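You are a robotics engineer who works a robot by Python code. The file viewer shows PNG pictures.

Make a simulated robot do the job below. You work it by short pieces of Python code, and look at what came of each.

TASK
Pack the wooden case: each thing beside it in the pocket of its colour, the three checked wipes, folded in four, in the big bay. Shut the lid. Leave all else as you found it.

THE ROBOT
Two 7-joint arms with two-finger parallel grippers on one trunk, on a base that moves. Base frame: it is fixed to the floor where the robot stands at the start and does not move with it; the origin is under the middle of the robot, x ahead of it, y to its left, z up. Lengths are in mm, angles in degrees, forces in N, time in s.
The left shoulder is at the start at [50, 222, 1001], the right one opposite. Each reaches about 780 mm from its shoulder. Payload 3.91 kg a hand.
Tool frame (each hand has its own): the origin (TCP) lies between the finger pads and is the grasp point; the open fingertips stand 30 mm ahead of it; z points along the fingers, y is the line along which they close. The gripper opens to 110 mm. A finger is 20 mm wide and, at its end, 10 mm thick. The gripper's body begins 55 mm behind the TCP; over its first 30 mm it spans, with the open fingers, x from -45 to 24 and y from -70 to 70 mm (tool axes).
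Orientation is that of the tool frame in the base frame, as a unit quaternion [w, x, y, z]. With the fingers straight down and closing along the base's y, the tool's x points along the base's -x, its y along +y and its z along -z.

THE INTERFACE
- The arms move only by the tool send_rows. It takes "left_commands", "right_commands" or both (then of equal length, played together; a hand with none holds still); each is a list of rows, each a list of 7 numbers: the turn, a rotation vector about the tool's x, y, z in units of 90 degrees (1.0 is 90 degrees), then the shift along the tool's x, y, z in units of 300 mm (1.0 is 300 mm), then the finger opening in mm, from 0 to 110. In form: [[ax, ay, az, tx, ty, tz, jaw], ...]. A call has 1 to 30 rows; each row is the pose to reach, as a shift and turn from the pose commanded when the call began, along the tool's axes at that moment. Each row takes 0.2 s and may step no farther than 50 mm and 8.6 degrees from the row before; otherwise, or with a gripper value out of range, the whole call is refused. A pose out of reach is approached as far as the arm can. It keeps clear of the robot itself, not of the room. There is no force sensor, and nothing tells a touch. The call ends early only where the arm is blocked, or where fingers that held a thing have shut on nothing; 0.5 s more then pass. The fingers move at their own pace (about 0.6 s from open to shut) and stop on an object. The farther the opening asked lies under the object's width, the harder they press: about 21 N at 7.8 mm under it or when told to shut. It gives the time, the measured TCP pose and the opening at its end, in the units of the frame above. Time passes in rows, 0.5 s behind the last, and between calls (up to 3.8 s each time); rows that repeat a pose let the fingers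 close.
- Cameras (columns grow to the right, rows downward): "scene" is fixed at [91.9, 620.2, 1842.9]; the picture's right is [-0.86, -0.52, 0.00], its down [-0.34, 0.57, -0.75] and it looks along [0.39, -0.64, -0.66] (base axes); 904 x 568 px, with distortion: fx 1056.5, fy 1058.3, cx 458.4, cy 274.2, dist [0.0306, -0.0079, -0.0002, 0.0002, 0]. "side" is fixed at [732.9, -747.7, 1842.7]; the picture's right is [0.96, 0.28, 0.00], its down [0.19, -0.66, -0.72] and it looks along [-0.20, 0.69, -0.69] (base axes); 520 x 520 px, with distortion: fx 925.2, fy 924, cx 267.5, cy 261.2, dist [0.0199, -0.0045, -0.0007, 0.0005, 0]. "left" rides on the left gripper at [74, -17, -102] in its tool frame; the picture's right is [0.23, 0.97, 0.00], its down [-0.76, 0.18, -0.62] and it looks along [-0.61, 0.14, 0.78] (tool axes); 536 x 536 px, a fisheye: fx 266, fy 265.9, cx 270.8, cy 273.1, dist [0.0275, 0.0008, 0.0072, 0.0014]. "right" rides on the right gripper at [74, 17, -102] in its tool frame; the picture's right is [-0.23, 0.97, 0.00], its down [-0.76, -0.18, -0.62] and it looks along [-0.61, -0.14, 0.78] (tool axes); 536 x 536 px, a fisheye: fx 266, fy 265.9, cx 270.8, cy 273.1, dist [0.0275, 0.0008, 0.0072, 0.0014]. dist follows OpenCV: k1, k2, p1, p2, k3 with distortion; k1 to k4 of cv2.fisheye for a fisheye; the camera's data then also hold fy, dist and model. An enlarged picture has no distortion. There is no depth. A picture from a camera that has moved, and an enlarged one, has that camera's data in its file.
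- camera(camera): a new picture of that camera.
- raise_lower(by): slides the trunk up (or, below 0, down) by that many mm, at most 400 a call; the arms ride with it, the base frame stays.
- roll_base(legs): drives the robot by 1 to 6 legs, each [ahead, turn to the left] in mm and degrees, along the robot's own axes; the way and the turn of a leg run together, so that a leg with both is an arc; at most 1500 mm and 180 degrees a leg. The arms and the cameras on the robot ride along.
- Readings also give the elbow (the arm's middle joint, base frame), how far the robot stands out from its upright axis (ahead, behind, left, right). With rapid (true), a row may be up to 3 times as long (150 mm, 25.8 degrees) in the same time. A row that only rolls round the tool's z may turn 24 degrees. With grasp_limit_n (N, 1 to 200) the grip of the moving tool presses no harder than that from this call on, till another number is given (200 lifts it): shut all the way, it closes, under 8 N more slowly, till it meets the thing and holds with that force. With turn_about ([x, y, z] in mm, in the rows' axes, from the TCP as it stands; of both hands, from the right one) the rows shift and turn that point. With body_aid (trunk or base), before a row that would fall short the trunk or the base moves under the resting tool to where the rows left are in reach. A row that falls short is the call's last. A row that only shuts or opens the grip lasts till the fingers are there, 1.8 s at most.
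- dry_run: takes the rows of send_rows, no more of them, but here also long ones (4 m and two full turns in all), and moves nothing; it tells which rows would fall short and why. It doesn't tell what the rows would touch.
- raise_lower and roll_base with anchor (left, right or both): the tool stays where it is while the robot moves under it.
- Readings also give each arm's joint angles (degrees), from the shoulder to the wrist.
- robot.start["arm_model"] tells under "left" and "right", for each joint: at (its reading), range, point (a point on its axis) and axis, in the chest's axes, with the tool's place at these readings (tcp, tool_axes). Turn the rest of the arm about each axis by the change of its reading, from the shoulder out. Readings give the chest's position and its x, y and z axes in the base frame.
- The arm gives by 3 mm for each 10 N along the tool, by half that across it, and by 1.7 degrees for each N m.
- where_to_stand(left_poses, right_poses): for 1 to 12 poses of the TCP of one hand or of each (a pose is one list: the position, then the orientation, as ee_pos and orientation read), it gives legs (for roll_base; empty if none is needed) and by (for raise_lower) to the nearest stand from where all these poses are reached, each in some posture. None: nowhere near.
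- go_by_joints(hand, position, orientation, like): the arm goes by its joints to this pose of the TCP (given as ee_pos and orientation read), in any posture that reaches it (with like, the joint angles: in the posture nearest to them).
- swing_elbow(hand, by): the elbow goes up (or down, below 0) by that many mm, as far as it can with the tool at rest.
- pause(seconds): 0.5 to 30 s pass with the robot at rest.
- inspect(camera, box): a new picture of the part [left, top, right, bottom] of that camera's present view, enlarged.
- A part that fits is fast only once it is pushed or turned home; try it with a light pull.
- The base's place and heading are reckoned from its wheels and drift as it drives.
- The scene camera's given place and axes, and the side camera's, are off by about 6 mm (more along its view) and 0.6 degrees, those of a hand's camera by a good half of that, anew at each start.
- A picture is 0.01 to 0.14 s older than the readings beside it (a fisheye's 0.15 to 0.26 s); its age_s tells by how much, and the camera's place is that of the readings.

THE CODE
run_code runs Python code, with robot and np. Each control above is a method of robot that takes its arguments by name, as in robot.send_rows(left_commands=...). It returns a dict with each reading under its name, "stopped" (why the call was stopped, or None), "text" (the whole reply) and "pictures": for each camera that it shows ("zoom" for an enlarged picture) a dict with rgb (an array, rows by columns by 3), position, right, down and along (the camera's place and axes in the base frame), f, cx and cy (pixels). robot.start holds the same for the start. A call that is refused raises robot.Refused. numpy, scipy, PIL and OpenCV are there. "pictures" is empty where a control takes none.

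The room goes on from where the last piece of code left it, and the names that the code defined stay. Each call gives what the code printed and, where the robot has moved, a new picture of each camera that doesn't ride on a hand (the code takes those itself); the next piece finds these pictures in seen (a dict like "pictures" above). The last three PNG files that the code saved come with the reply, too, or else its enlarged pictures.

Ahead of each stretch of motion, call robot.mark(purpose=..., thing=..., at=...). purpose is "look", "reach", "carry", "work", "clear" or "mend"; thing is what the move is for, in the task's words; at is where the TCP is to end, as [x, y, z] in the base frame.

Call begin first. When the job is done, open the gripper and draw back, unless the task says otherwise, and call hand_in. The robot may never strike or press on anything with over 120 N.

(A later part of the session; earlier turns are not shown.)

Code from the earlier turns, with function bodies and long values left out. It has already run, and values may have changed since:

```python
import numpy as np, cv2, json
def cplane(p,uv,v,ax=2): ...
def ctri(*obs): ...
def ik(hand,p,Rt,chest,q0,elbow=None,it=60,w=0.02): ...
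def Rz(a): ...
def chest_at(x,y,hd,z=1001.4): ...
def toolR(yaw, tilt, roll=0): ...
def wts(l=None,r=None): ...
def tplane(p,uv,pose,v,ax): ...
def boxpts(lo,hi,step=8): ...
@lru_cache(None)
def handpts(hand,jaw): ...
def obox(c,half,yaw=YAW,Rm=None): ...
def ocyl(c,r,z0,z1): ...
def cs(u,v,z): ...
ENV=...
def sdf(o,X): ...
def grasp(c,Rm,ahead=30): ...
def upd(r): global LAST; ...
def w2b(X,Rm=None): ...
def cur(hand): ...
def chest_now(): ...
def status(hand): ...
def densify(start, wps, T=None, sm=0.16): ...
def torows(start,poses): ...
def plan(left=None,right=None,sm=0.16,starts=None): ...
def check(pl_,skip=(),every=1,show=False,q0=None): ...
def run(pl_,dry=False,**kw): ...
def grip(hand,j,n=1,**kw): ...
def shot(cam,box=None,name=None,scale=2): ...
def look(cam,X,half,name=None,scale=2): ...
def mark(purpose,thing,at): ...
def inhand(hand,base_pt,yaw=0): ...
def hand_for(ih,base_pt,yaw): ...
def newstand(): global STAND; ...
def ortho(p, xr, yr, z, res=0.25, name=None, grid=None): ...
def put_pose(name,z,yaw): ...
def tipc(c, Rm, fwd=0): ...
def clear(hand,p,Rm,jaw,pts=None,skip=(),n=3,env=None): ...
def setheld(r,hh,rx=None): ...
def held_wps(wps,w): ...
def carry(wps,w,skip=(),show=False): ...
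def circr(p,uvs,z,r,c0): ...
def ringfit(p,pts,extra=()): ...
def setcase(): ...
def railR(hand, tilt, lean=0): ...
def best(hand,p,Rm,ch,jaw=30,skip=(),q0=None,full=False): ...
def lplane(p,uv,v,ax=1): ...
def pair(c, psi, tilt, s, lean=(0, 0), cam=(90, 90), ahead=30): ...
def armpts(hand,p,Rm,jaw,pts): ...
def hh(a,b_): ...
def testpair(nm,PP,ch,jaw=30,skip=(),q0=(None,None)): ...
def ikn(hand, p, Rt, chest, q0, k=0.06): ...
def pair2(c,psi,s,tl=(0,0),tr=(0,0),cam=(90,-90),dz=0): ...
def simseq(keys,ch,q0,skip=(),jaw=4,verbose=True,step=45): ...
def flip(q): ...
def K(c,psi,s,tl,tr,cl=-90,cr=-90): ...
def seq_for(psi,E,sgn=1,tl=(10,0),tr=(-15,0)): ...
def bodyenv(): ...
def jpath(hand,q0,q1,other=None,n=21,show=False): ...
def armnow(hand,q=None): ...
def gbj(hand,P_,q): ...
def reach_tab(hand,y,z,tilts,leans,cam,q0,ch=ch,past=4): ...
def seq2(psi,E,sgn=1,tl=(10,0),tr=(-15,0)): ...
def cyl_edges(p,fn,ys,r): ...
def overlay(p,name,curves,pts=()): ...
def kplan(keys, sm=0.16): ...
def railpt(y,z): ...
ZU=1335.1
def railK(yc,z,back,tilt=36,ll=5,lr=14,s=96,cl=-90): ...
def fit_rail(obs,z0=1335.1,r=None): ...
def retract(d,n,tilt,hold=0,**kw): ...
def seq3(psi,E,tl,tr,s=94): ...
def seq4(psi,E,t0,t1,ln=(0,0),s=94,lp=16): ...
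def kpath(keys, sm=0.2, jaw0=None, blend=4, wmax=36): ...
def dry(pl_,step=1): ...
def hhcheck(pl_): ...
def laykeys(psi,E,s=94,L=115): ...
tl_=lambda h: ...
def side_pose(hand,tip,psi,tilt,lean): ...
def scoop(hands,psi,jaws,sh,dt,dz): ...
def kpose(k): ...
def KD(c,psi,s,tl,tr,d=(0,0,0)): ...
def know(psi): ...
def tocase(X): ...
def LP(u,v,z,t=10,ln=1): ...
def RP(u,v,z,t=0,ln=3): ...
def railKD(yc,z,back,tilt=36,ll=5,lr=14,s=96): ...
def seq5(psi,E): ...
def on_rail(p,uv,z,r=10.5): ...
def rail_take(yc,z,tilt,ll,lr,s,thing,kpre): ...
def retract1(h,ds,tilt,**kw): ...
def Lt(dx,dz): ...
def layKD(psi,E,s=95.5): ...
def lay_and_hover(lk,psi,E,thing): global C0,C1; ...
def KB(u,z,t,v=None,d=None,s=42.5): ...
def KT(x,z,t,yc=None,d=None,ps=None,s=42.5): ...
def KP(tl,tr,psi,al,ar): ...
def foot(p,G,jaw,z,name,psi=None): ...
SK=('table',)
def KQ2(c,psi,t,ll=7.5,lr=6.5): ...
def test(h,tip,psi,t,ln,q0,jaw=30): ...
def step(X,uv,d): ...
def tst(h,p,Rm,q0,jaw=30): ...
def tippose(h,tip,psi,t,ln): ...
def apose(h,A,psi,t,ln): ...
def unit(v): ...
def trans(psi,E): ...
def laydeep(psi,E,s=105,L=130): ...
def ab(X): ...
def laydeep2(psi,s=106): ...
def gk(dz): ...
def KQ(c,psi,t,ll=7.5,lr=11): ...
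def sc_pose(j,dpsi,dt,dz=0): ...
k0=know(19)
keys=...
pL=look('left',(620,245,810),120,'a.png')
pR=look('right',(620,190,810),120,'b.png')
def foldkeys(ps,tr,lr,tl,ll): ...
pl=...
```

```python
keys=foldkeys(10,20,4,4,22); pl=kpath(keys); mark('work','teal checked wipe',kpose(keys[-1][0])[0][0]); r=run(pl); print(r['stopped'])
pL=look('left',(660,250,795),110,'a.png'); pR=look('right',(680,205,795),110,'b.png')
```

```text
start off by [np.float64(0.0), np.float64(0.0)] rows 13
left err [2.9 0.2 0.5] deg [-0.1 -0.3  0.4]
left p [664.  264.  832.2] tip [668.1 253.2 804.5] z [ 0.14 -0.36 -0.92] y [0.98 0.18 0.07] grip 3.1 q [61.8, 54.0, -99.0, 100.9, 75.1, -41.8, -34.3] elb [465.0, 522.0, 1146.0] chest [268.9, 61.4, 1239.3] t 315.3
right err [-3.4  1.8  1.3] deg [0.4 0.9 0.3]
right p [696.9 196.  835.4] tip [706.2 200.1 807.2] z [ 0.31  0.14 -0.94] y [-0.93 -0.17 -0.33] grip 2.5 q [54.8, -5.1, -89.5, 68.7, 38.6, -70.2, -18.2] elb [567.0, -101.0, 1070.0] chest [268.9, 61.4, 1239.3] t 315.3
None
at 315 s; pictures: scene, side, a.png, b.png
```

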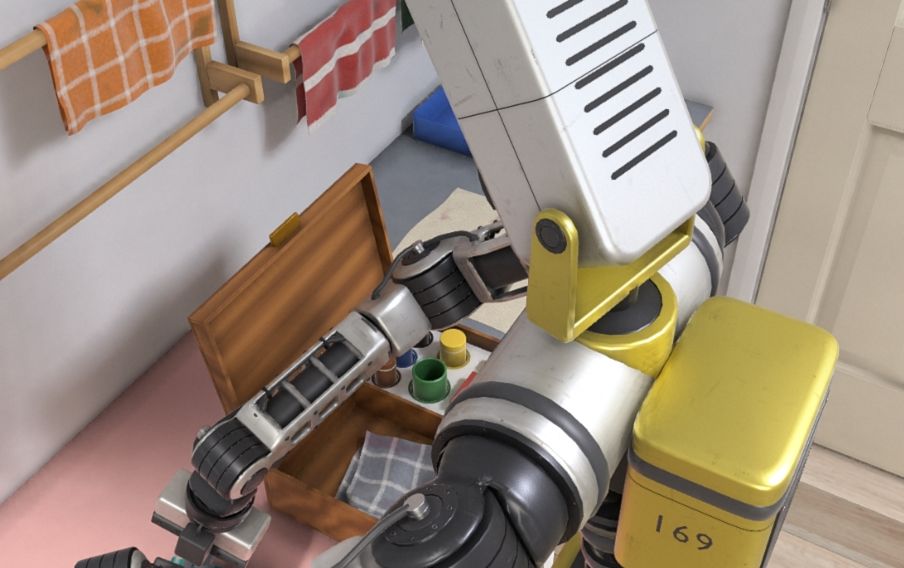

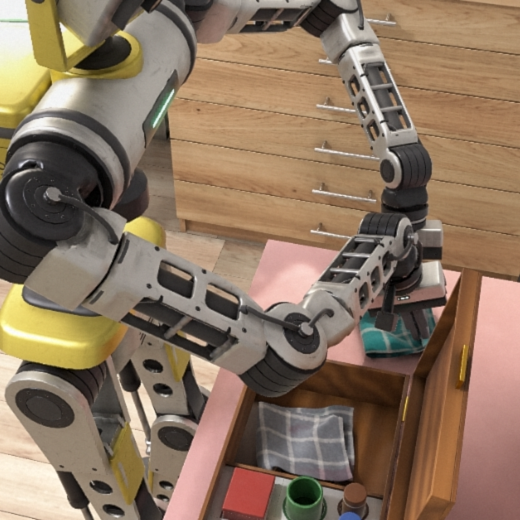

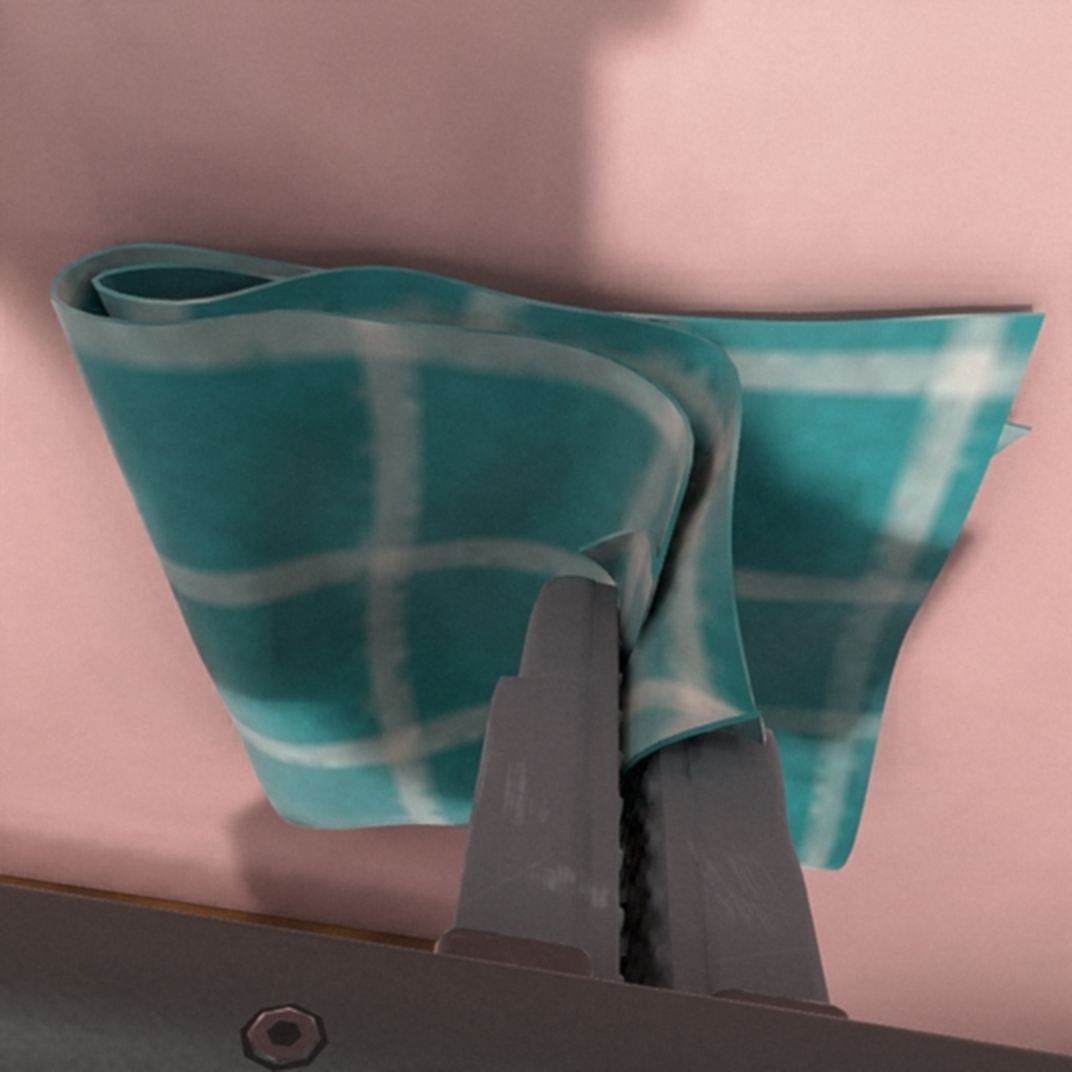

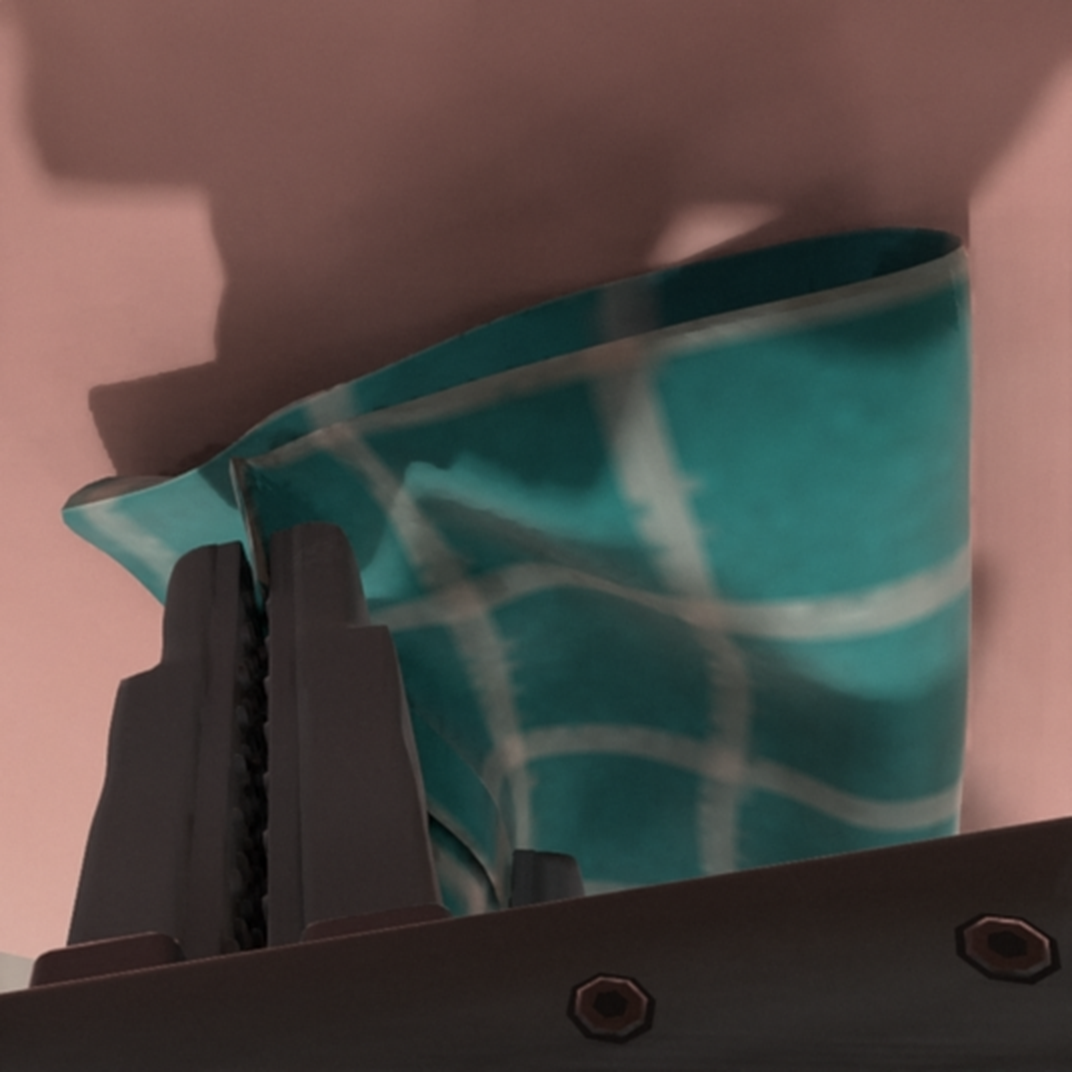

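```python
k0=know(10); aa=Rz(19)@[1,0,0]; l0,r0=tl_('left'),tl_('right')
kb=KP(l0+aa*9+[0,1,3],r0+aa*9+[0,-2,3],10,(2,22),(20,4)); kc=KP(l0+aa*26+[0,3,20],r0+aa*13+[0,-2,22],10,(0,21),(20,3)); kd=KP(l0+aa*28+[0,5,42],r0+aa*11+[0,-1,40],10,(0,19),(20,2))
pl=kpath([(k0,0,0),(kb,22,16),(kc,28,45),(kd,30,70)],sm=0.12,blend=2); hhcheck(pl)
mark('clear','teal checked wipe',kpose(kd)[0][0]); r=run(pl)
pL=look('left',(670,250,790),100,'a.png'); pR=look('right',(675,215,790),100,'b.png')
```

```text
start off by [np.float64(0.0), np.float64(0.0)] rows 10
hand-hand (np.float64(14.0), 8) margins {'left': (np.float64(44.0), 'j4', 0), 'right': (np.float64(16.0), 'j2', 8)} clear {'left': (153.0, 'drum', 'brk2', 9), 'right': (21.0, 'cam', 'lidL', 3)} end q {'left': array([ 69.,  53., -97.,  97.,  86., -53., -40.]), 'right': array([ 59.,  -7., -88.,  70.,  41., -77., -18.])}
left err [-2.2  0.9 -2.1] deg [ 0.3  0.4 -0.4]
left p [690.7 277.8 872.7] tip [692.1 268.4 844.3] z [ 0.05 -0.32 -0.95] y [ 0.99  0.17 -0.01] grip 29.3 q [69.4, 52.6, -98.0, 96.9, 86.8, -53.1, -40.6] elb [482.0, 518.0, 1167.0] chest [269.0, 61.4, 1238.9] t 317.6
right err [ 3.7 -3.8 -2.3] deg [-0.6 -1.1 -0.6]
right p [710.4 196.  873. ] tip [720.9 198.4 845. ] z [ 0.35  0.08 -0.93] y [-0.92 -0.16 -0.36] grip 29.9 q [58.6, -6.3, -87.8, 70.3, 39.0, -76.9, -17.3] elb [577.0, -95.0, 1087.0] chest [269.0, 61.4, 1238.9] t 317.6
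at 318 s; pictures: scene, side, a.png, b.png
```

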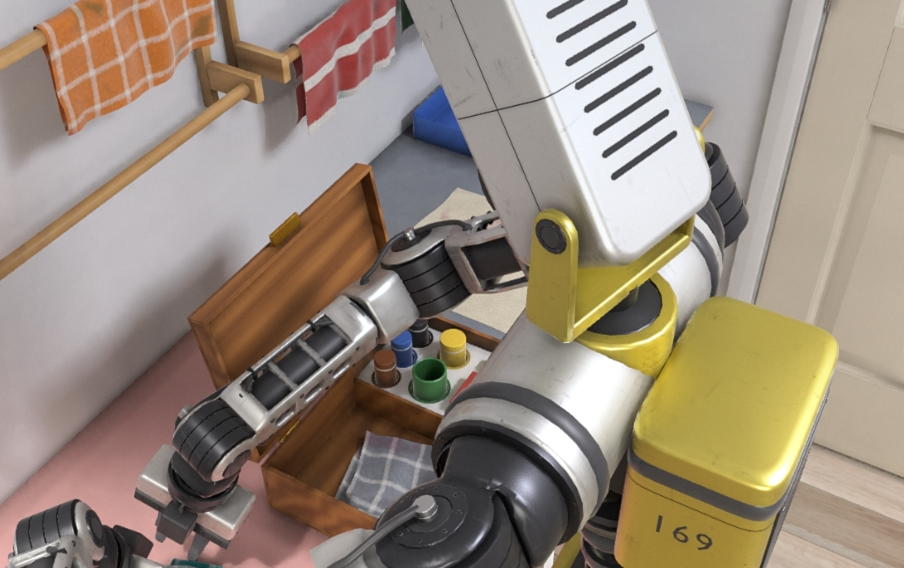

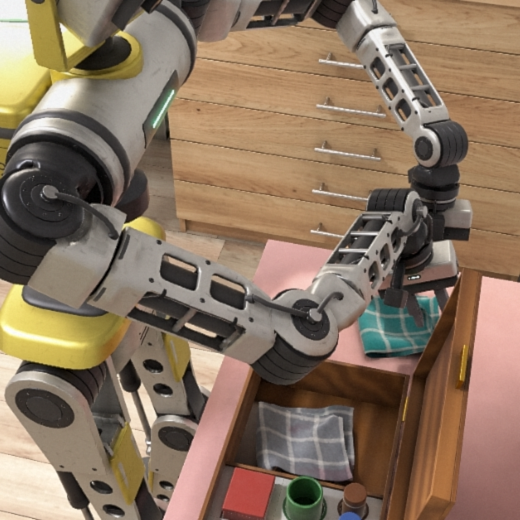

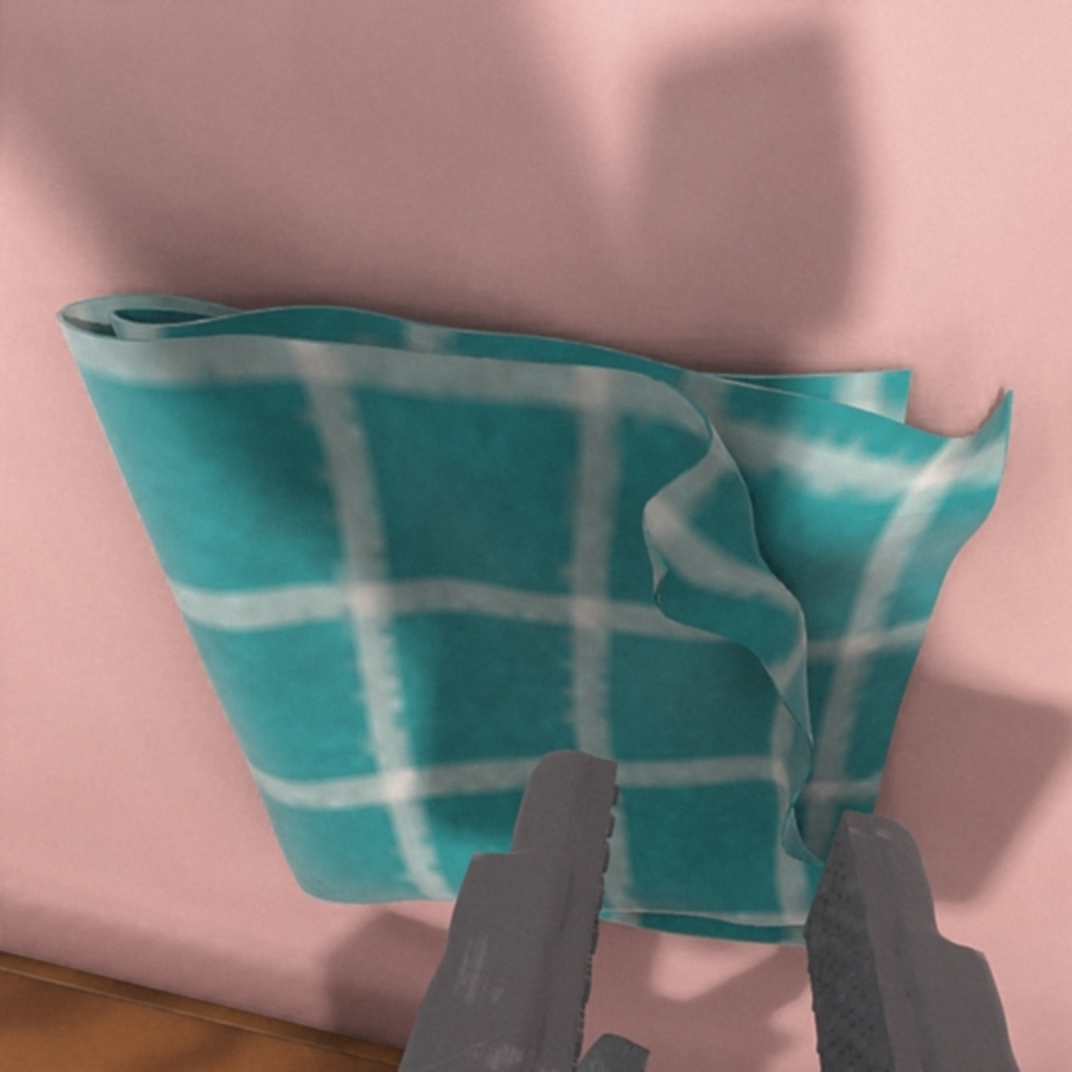

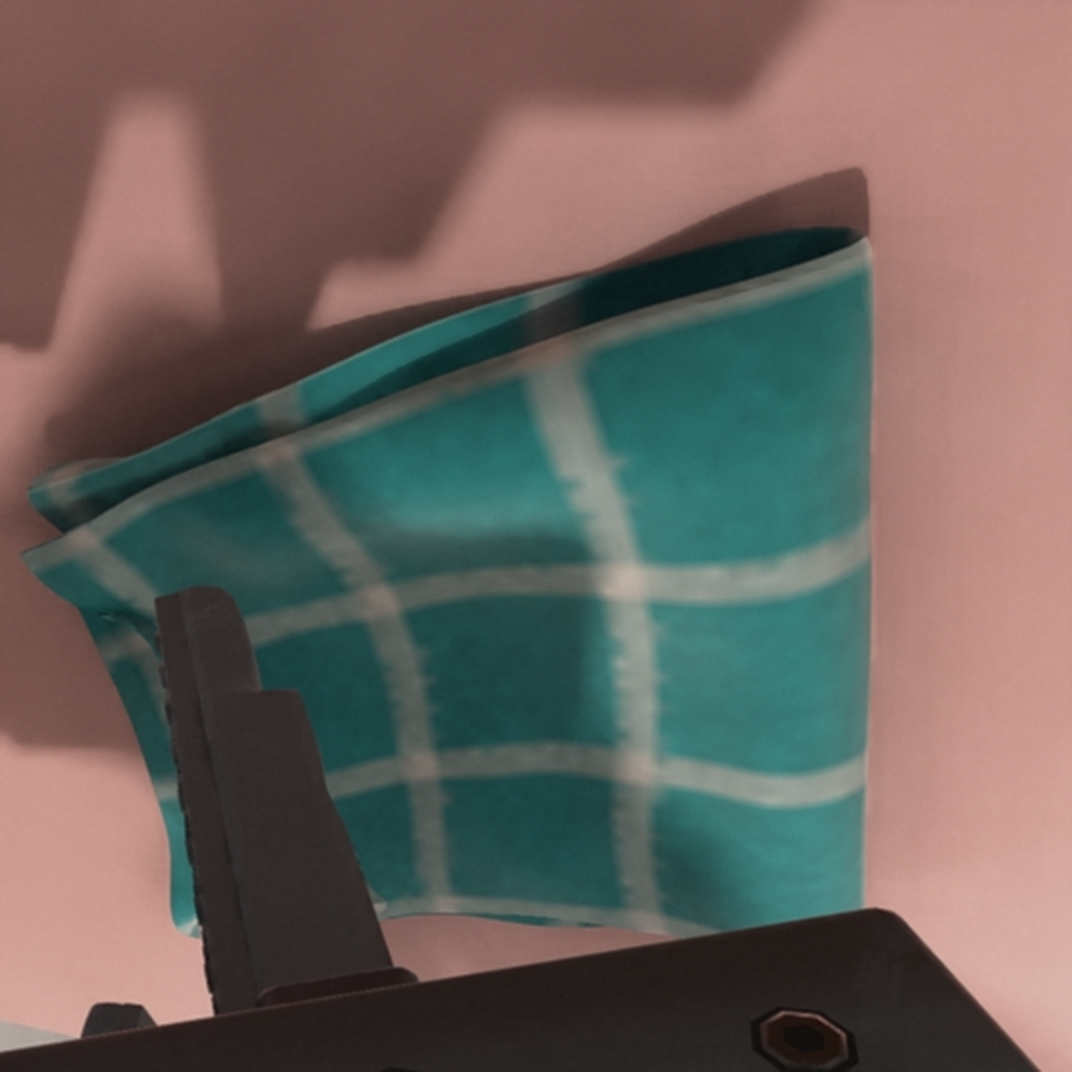

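```python
z1=look('left',(688,272,795),50,'a.png'); z2=look('side',(688,272,795),32,'b.png'); z3=look('right',(690,268,795),35,'c.png')
```

```text
at 318 s; pictures: a.png, b.png, c.png
```

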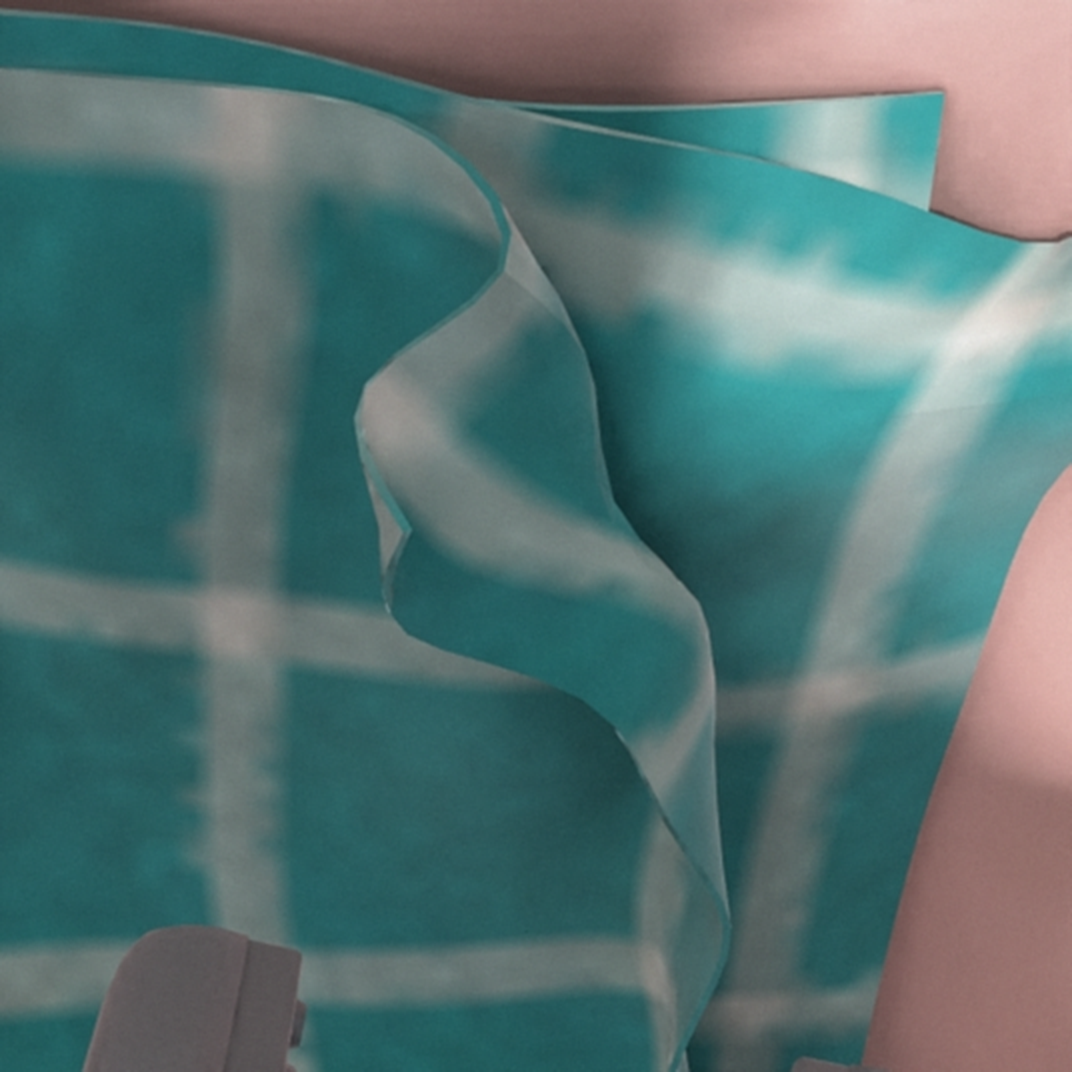

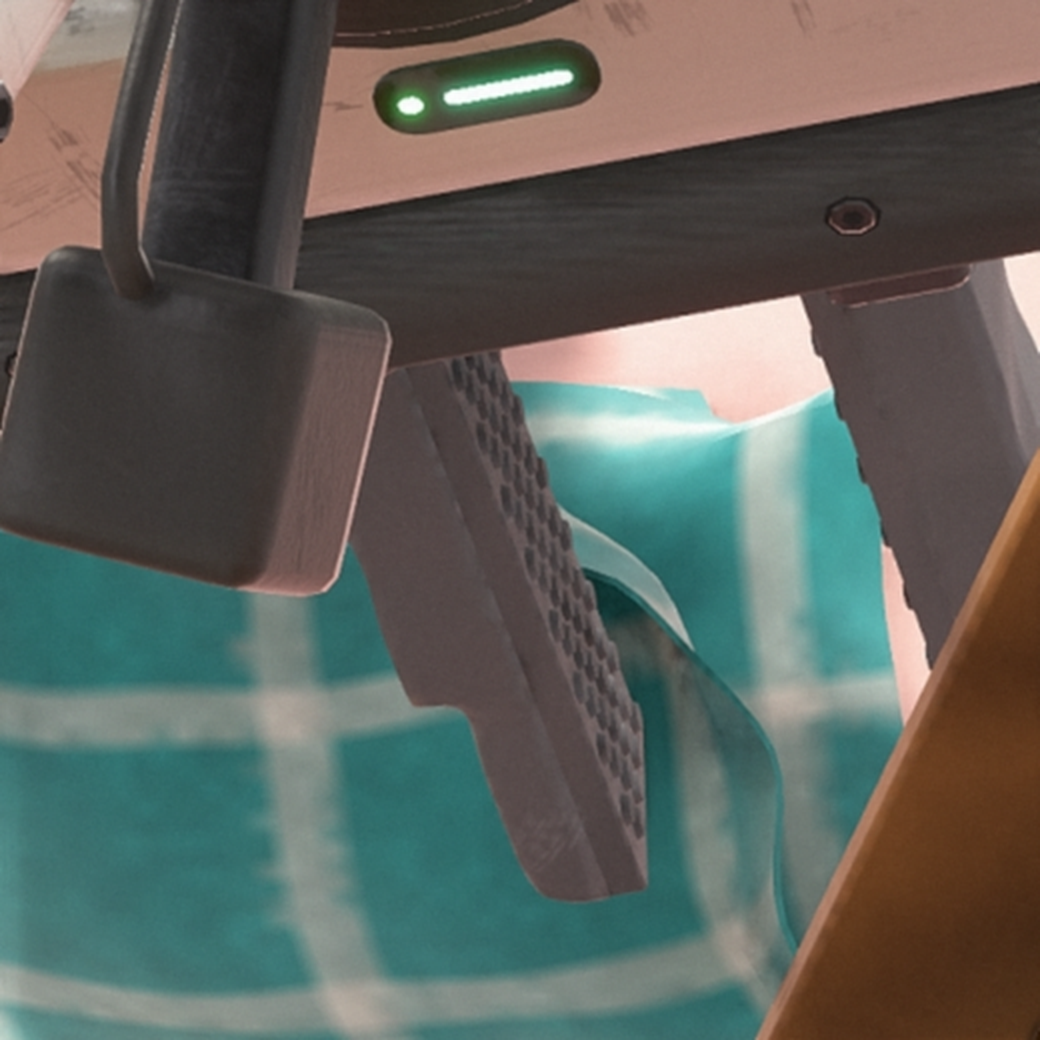

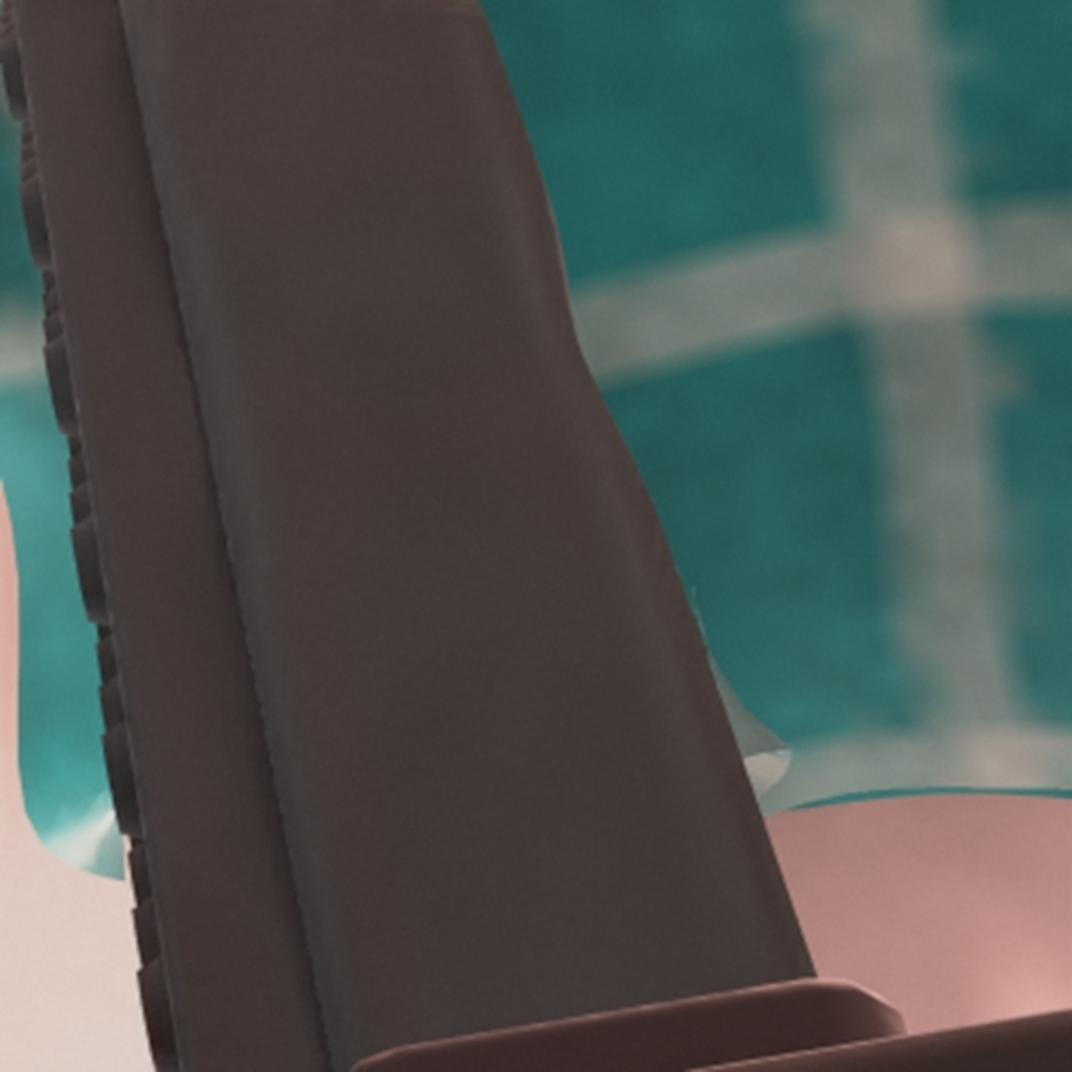

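```python
print('tip',ctri((z1,(410,530)),(z3,(790,750))))
print('cross r6',ctri((z1,(245,620)),(z3,(920,255))), ctri((z1,(245,620)),(z2,(292,710))))
print('inner r7',ctri((z1,(825,695)),(z2,(785,700))))
print('edge r6',ctri((z1,(250,130)),(z3,(985,765))))
for uv in ((505,210),(595,400),(705,620),(728,930),(358,420),(388,610)): print(uv,[cplane(z1,uv,z).round(0)[:2] for z in (790,795,802)])
for nm,a1,b1 in (('r5 s1',(365,598),(635,770)),('r5 s2',(397,783),(625,580)),('r6 s2',(597,770),(378,600)),('fold s1',(178,595),(863,765)),('fold s2',(258,778),(870,535)),('fold R',(300,885),(868,240))):
    print(nm,ctri((pL,a1),(pR,b1)))
print(ZU, ENV['orange'])
kpre=railKD(-63,ZU,70,38,15,4,96); ch=chest_now()
for k in (kpre,railKD(-63,ZU,-5,38,15,4,96)):
    for m,h in enumerate(('left','right')):
        p,Rm=kpose(k)[m]; print(h,(p+30*Rm[:,2]).round(0),tst(h,p,Rm,[110,20,-95,60,90,-50,0],40)[1])
```

```text
tip (array([675.4, 275.8, 800.4]), [2.2, 2.2])
cross r6 (array([671. , 251.8, 784.3]), [0.3, 0.3]) (array([670.5, 251.6, 784. ]), [0.2, 0.2])
inner r7 (array([715.2, 265.4, 784.7]), [0.3, 0.3])
edge r6 (array([661.1, 288.8, 785.4]), [1.0, 1.0])
(505, 210) [array([677., 293.]), array([676., 296.]), array([675., 300.])]
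(595, 400) [array([687., 284.]), array([686., 287.]), array([685., 291.])]
(705, 620) [array([702., 271.]), array([700., 274.]), array([698., 279.])]
(728, 930) [array([717., 244.]), array([715., 249.]), array([712., 254.])]
(358, 420) [array([673., 275.]), array([672., 279.]), array([672., 283.])]
(388, 610) [array([680., 262.]), array([679., 265.]), array([678., 270.])]
r5 s1 (array([635.4, 242. , 789.7]), [0.9, 0.9])
r5 s2 (array([646.9, 203.9, 793. ]), [0.6, 0.6])
r6 s2 (array([683.2, 216.8, 784.8]), [0.8, 0.8])
fold s1 (array([605.8, 231.7, 793.2]), [0.1, 0.1])
fold s2 (array([619.9, 193.1, 793.7]), [0.6, 0.6])
fold R (array([631.3, 157.7, 790. ]), [1.0, 1.0])
1335.1 ('b', array([ 914.77,  -62.21, 1290.  ]), array([ 22., 122.,  64.]), array([[ 1.  , -0.03,  0.  ],
       [ 0.03,  1.  ,  0.  ],
       [ 0.  ,  0.  ,  1.  ]]))
left [ 877.   32. 1390.] e0.0 m17 j2 [127.  -6. -89.  32. 101. -80. -54.] [(34.8, 'fing', 'orange')]
right [ 881. -160. 1390.] e0.0 m29 j6 [130.  32. -95.  58.  96. -86. -64.] [(37.9, 'fing', 'orange')]
left [ 923.   33. 1331.] e0.0 m13 j2 [119. -10. -91.  25.  99. -74. -59.] [(-18.5, 'fing', 'orange')]
right [ 928. -159. 1331.] e0.0 m37 j6 [122.  31. -96.  55.  94. -78. -65.] [(-16.2, 'fing', 'orange')]
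at 318 s; pictures: none, as the robot has not moved
```

```python
kw=railKD(-63,ZU,80,38,15,4,96); pw,Rw=kpose(kw)[1]
WR=[side_pose('right',(700,190,895),8,18,3)+(32,130),side_pose('right',(655,130,1030),5,18,4)+(36,230),side_pose('right',(680,-20,1220),3,26,4)+(40,260),side_pose('right',(790,-135,1385),1.35,35,4)+(42,260),(pw,Rw,42,180)]
WL=[side_pose('left',(682,268,846),12,0,19)+(18,40),side_pose('left',(666,263,838),17,-3,12)+(0,40),side_pose('left',(659,260,812),20,-5,5)+(0,50),side_pose('left',(659,260,793),20,-5,4)+(0,35),side_pose('left',(661,262,792.5),20,-5,4)+(0,20)]
pl=plan(left=WL,right=WR); hhcheck(pl); dry(pl); print(len(pl[1]['left']))
```

```text
hand-hand (np.float64(19.0), 0) margins {'left': (np.float64(42.0), 'j4', 4), 'right': (np.float64(3.0), 'j6', 9)} clear {'left': (146.6, 'body', 'cL', 15), 'right': (30.2, 'cam', 'lidL', 0)} end q {'left': array([  68.,   43., -104.,   94.,   76.,  -61.,  -17.]), 'right': array([119.,  31., -68.,  58.,  77., -98., -64.])}
every row is in reach
20
at 318 s; pictures: scene, side
```

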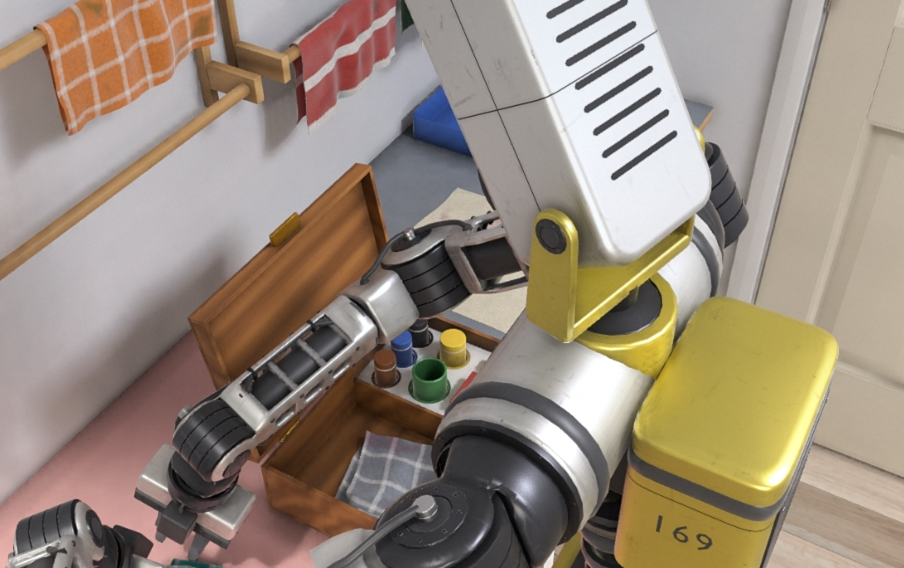

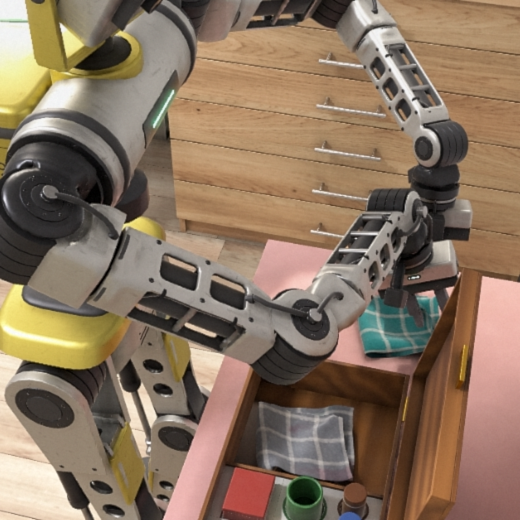

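```python
WR=[side_pose('right',(700,190,895),8,21,3)+(32,130),side_pose('right',(675,130,1030),5,30,6)+(36,230),side_pose('right',(705,-20,1220),3,40,6)+(40,260),side_pose('right',(800,-135,1385),1.35,41,4)+(42,260),(pw,Rw,42,180)]
WL=[side_pose('left',(684,268,846),12,0,19)+(24,40),side_pose('left',(672,265,842),15,-2,14)+(12,40),side_pose('left',(662,261,830),18,-4,8)+(0,50),side_pose('left',(659,260,812),20,-5,5)+(0,35),side_pose('left',(659,260,802),20,-5,4)+(0,20)]
pl=plan(left=WL,right=WR); hhcheck(pl)
mark('reach','teal checked wipe',WL[-1][0]); r=run(pl); print(r['stopped'])
pL=look('left',(675,268,792),75,'a.png')
```

```text
hand-hand (np.float64(19.0), 0) margins {'left': (np.float64(42.0), 'j4', 5), 'right': (np.float64(9.0), 'j6', 8)} clear {'left': (148.3, 'body', 'cL', 18), 'right': (31.2, 'cam', 'lidL', 0)} end q {'left': array([  69.,   44., -103.,   96.,   76.,  -62.,  -16.]), 'right': array([118.,  30., -67.,  58.,  76., -99., -65.])}
Traceback (most recent call last):
  File "code227", line 4, in <module>
    mark('reach','teal checked wipe',WL[-1][0]); r=run(pl); print(r['stopped'])
                                                   ~~~^^^^
  File "code18", line 65, in run
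    r=upd(robot.send_rows(**cmd,**kw))
          ~~~~~~~~~~~~~~~^^^^^^^^^^^^
Refused: row 8 steps farther than a row can; nothing moved
at 318 s; pictures: scene, side
```

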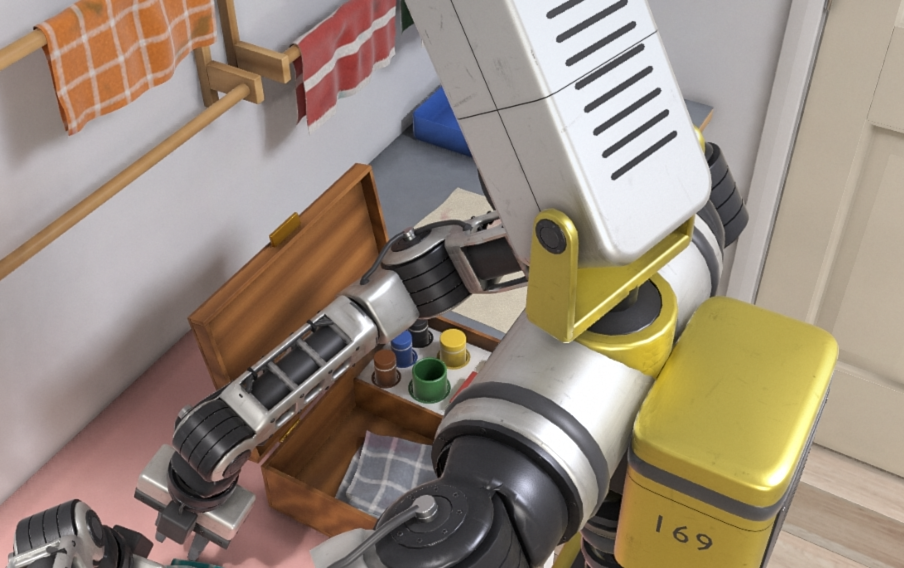

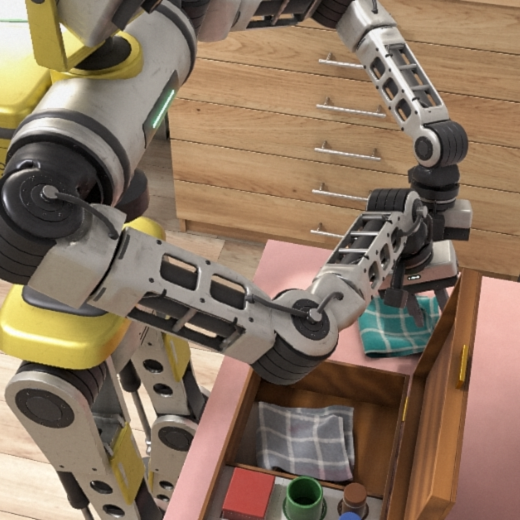

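```python
WR=[w[:3]+(min(w[3],230),) for w in WR]
pl=plan(left=WL,right=WR)
mark('reach','teal checked wipe',WL[-1][0]); r=run(pl); print(r['stopped'])
pL=look('left',(675,268,792),75,'a.png')
```

```text
left err [-0.5 -0.1  0.7] deg [-0.   0.  -0.1]
left p [660.2 262.8 832.5] tip [658.5 259.9 802.7] z [-0.06 -0.1  -0.99] y [ 0.94  0.34 -0.09] grip 0.0 q [68.1, 44.0, -102.7, 96.0, 76.2, -62.2, -16.4] elb [510.0, 487.0, 1150.0] chest [269.0, 61.3, 1239.4] t 322.3
right err [ 2.1  0.7 -0.4] deg [ 0.   0.3 -0.1]
right p [ 859.  -162.  1421.3] tip [ 877.2 -159.5 1397.6] z [ 0.61  0.08 -0.79] y [-0.79 -0.02 -0.61] grip 41.8 q [117.1, 29.5, -65.2, 57.3, 74.6, -99.5, -65.1] elb [569.0, -279.0, 1369.0] chest [269.0, 61.3, 1239.4] t 322.3
None
at 322 s; pictures: scene, side, a.png
```

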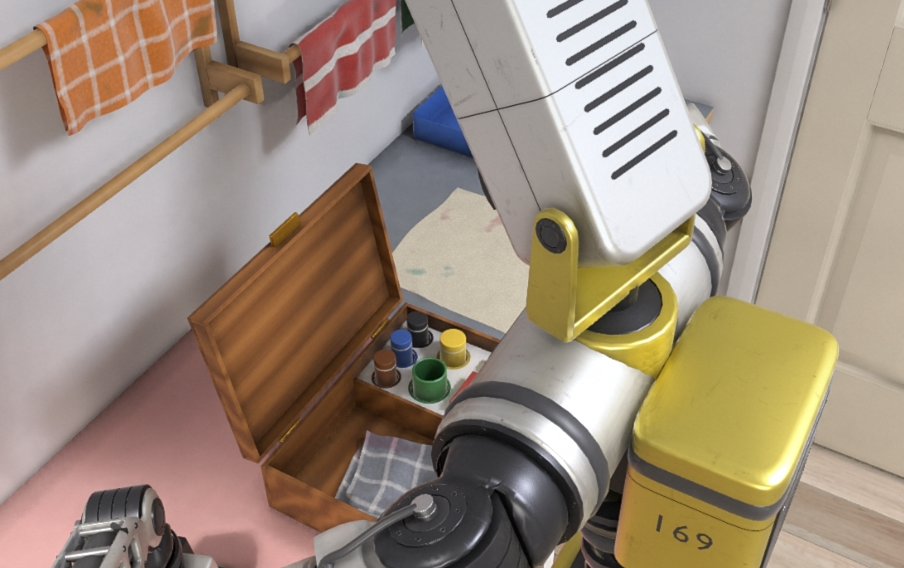

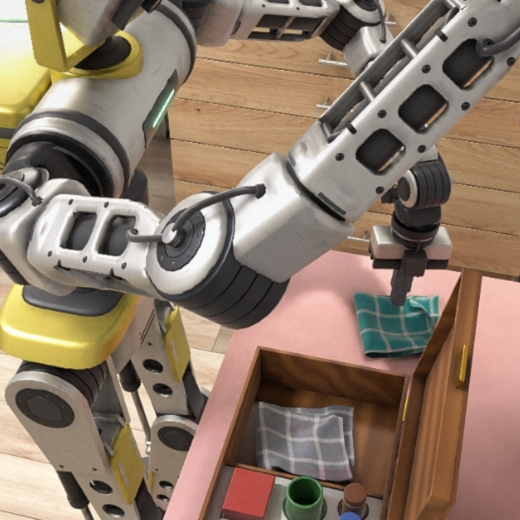

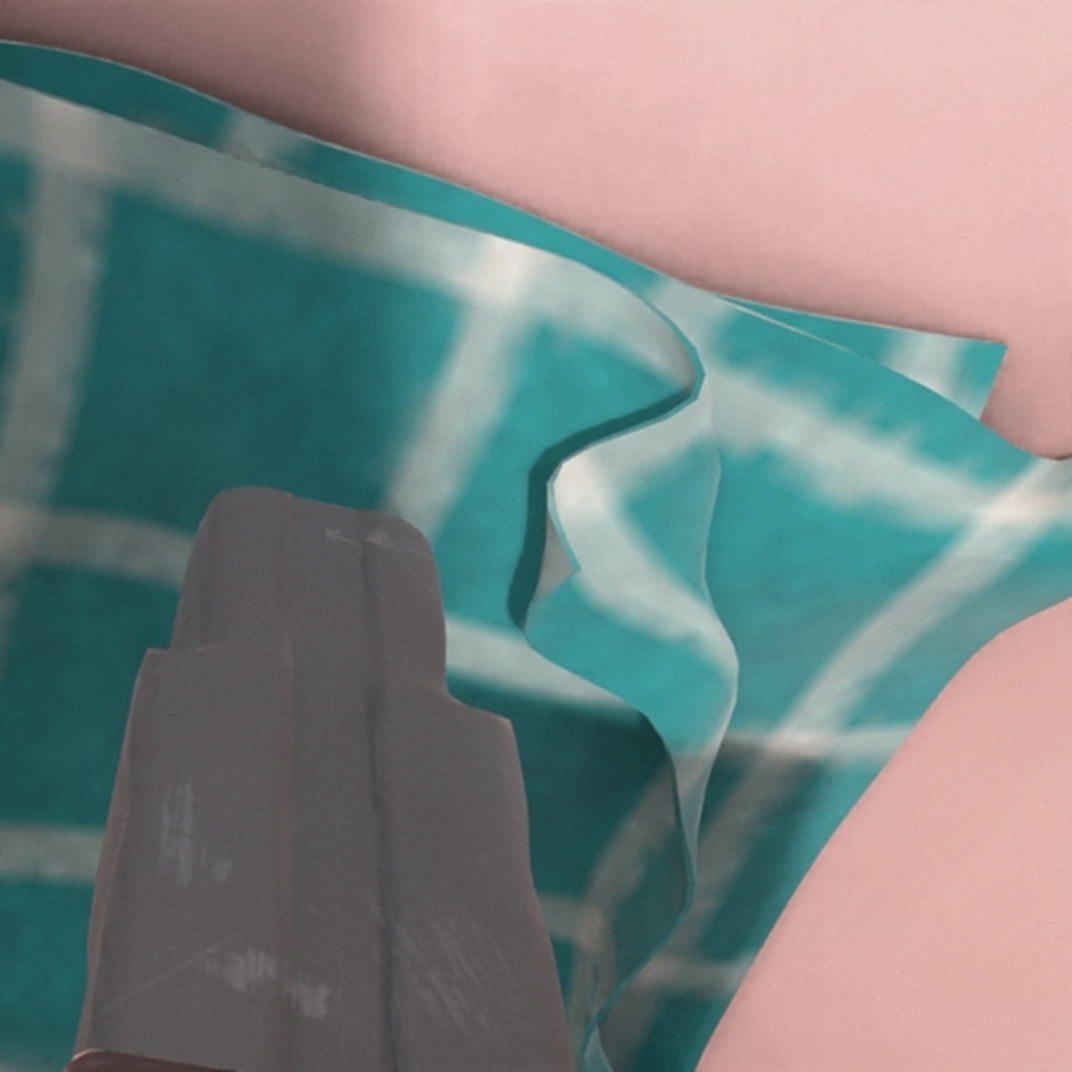

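```python
for nm,a1,b1 in (('back',(358,420),(549,487)),('tip',(410,530),(578,570)),('right back',(388,610),(525,630)),('left fold',(508,235),(703,378)),('r6 edge',(250,130),(505,270)),('stripe x',(700,625),(735,675))):
    print(nm,ctri((z1,a1),(pL,b1)))
```

```text
back (array([672.3, 278.2, 794.1]), [0.2, 0.2])
tip (array([677.6, 275.4, 799.3]), [0.3, 0.3])
right back (array([678.9, 266.2, 796. ]), [0.1, 0.1])
left fold (array([677.2, 292.8, 791.4]), [0.2, 0.2])
r6 edge (array([660. , 287.6, 782.8]), [0.3, 0.3])
stripe x (array([701.6, 270.5, 789.1]), [0.5, 0.5])
at 322 s; pictures: none, as the robot has not moved
```

```python
PSI=20; ax_=Rz(PSI)@[1,0,0]; GL=np.array([608.5,219,781.])+ax_*13
WL=[side_pose('left',(659.5,260.5,790.5),20,-5,4)+(0,30),side_pose('left',(680,279,790),20,-5,4)+(0,35),side_pose('left',(700,296,790.3),20,-5,4)+(0,35),side_pose('left',(703,298,812),20,-4,4)+(0,60),
    side_pose('left',(680,275,840),20,0,3)+(20,130),side_pose('left',GL+[0,0,48],PSI,4,1)+(36,130)]
pl=plan(left=WL,sm=0.12); check(pl,skip=SK); mark('work','teal checked wipe',WL[2][0]); r=run(pl)
pL=look('left',(655,245,788),100,'a.png'); pD=look('side',(660,235,788),52,'b.png')
```

```text
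left 19 rows; worst [((117.1, 'body', 'cL'), 18), ((117.3, 'body', 'cL'), 17), ((121.3, 'body', 'cL'), 16)] end q [  70.   42. -106.  113.   59.  -70.    7.]
left err [-0.  -0.1 -0.3] deg [-0.  -0.1  0.1]
left p [618.6 223.1 858.6] tip [620.8 223.3 828.7] z [ 0.07  0.01 -1.  ] y [0.94 0.34 0.07] grip 35.6 q [70.6, 41.7, -106.8, 113.0, 59.1, -69.0, 7.9] elb [520.0, 479.0, 1157.0] chest [268.9, 61.4, 1240.1] t 326.3
at 326 s; pictures: scene, side, a.png, b.png
```

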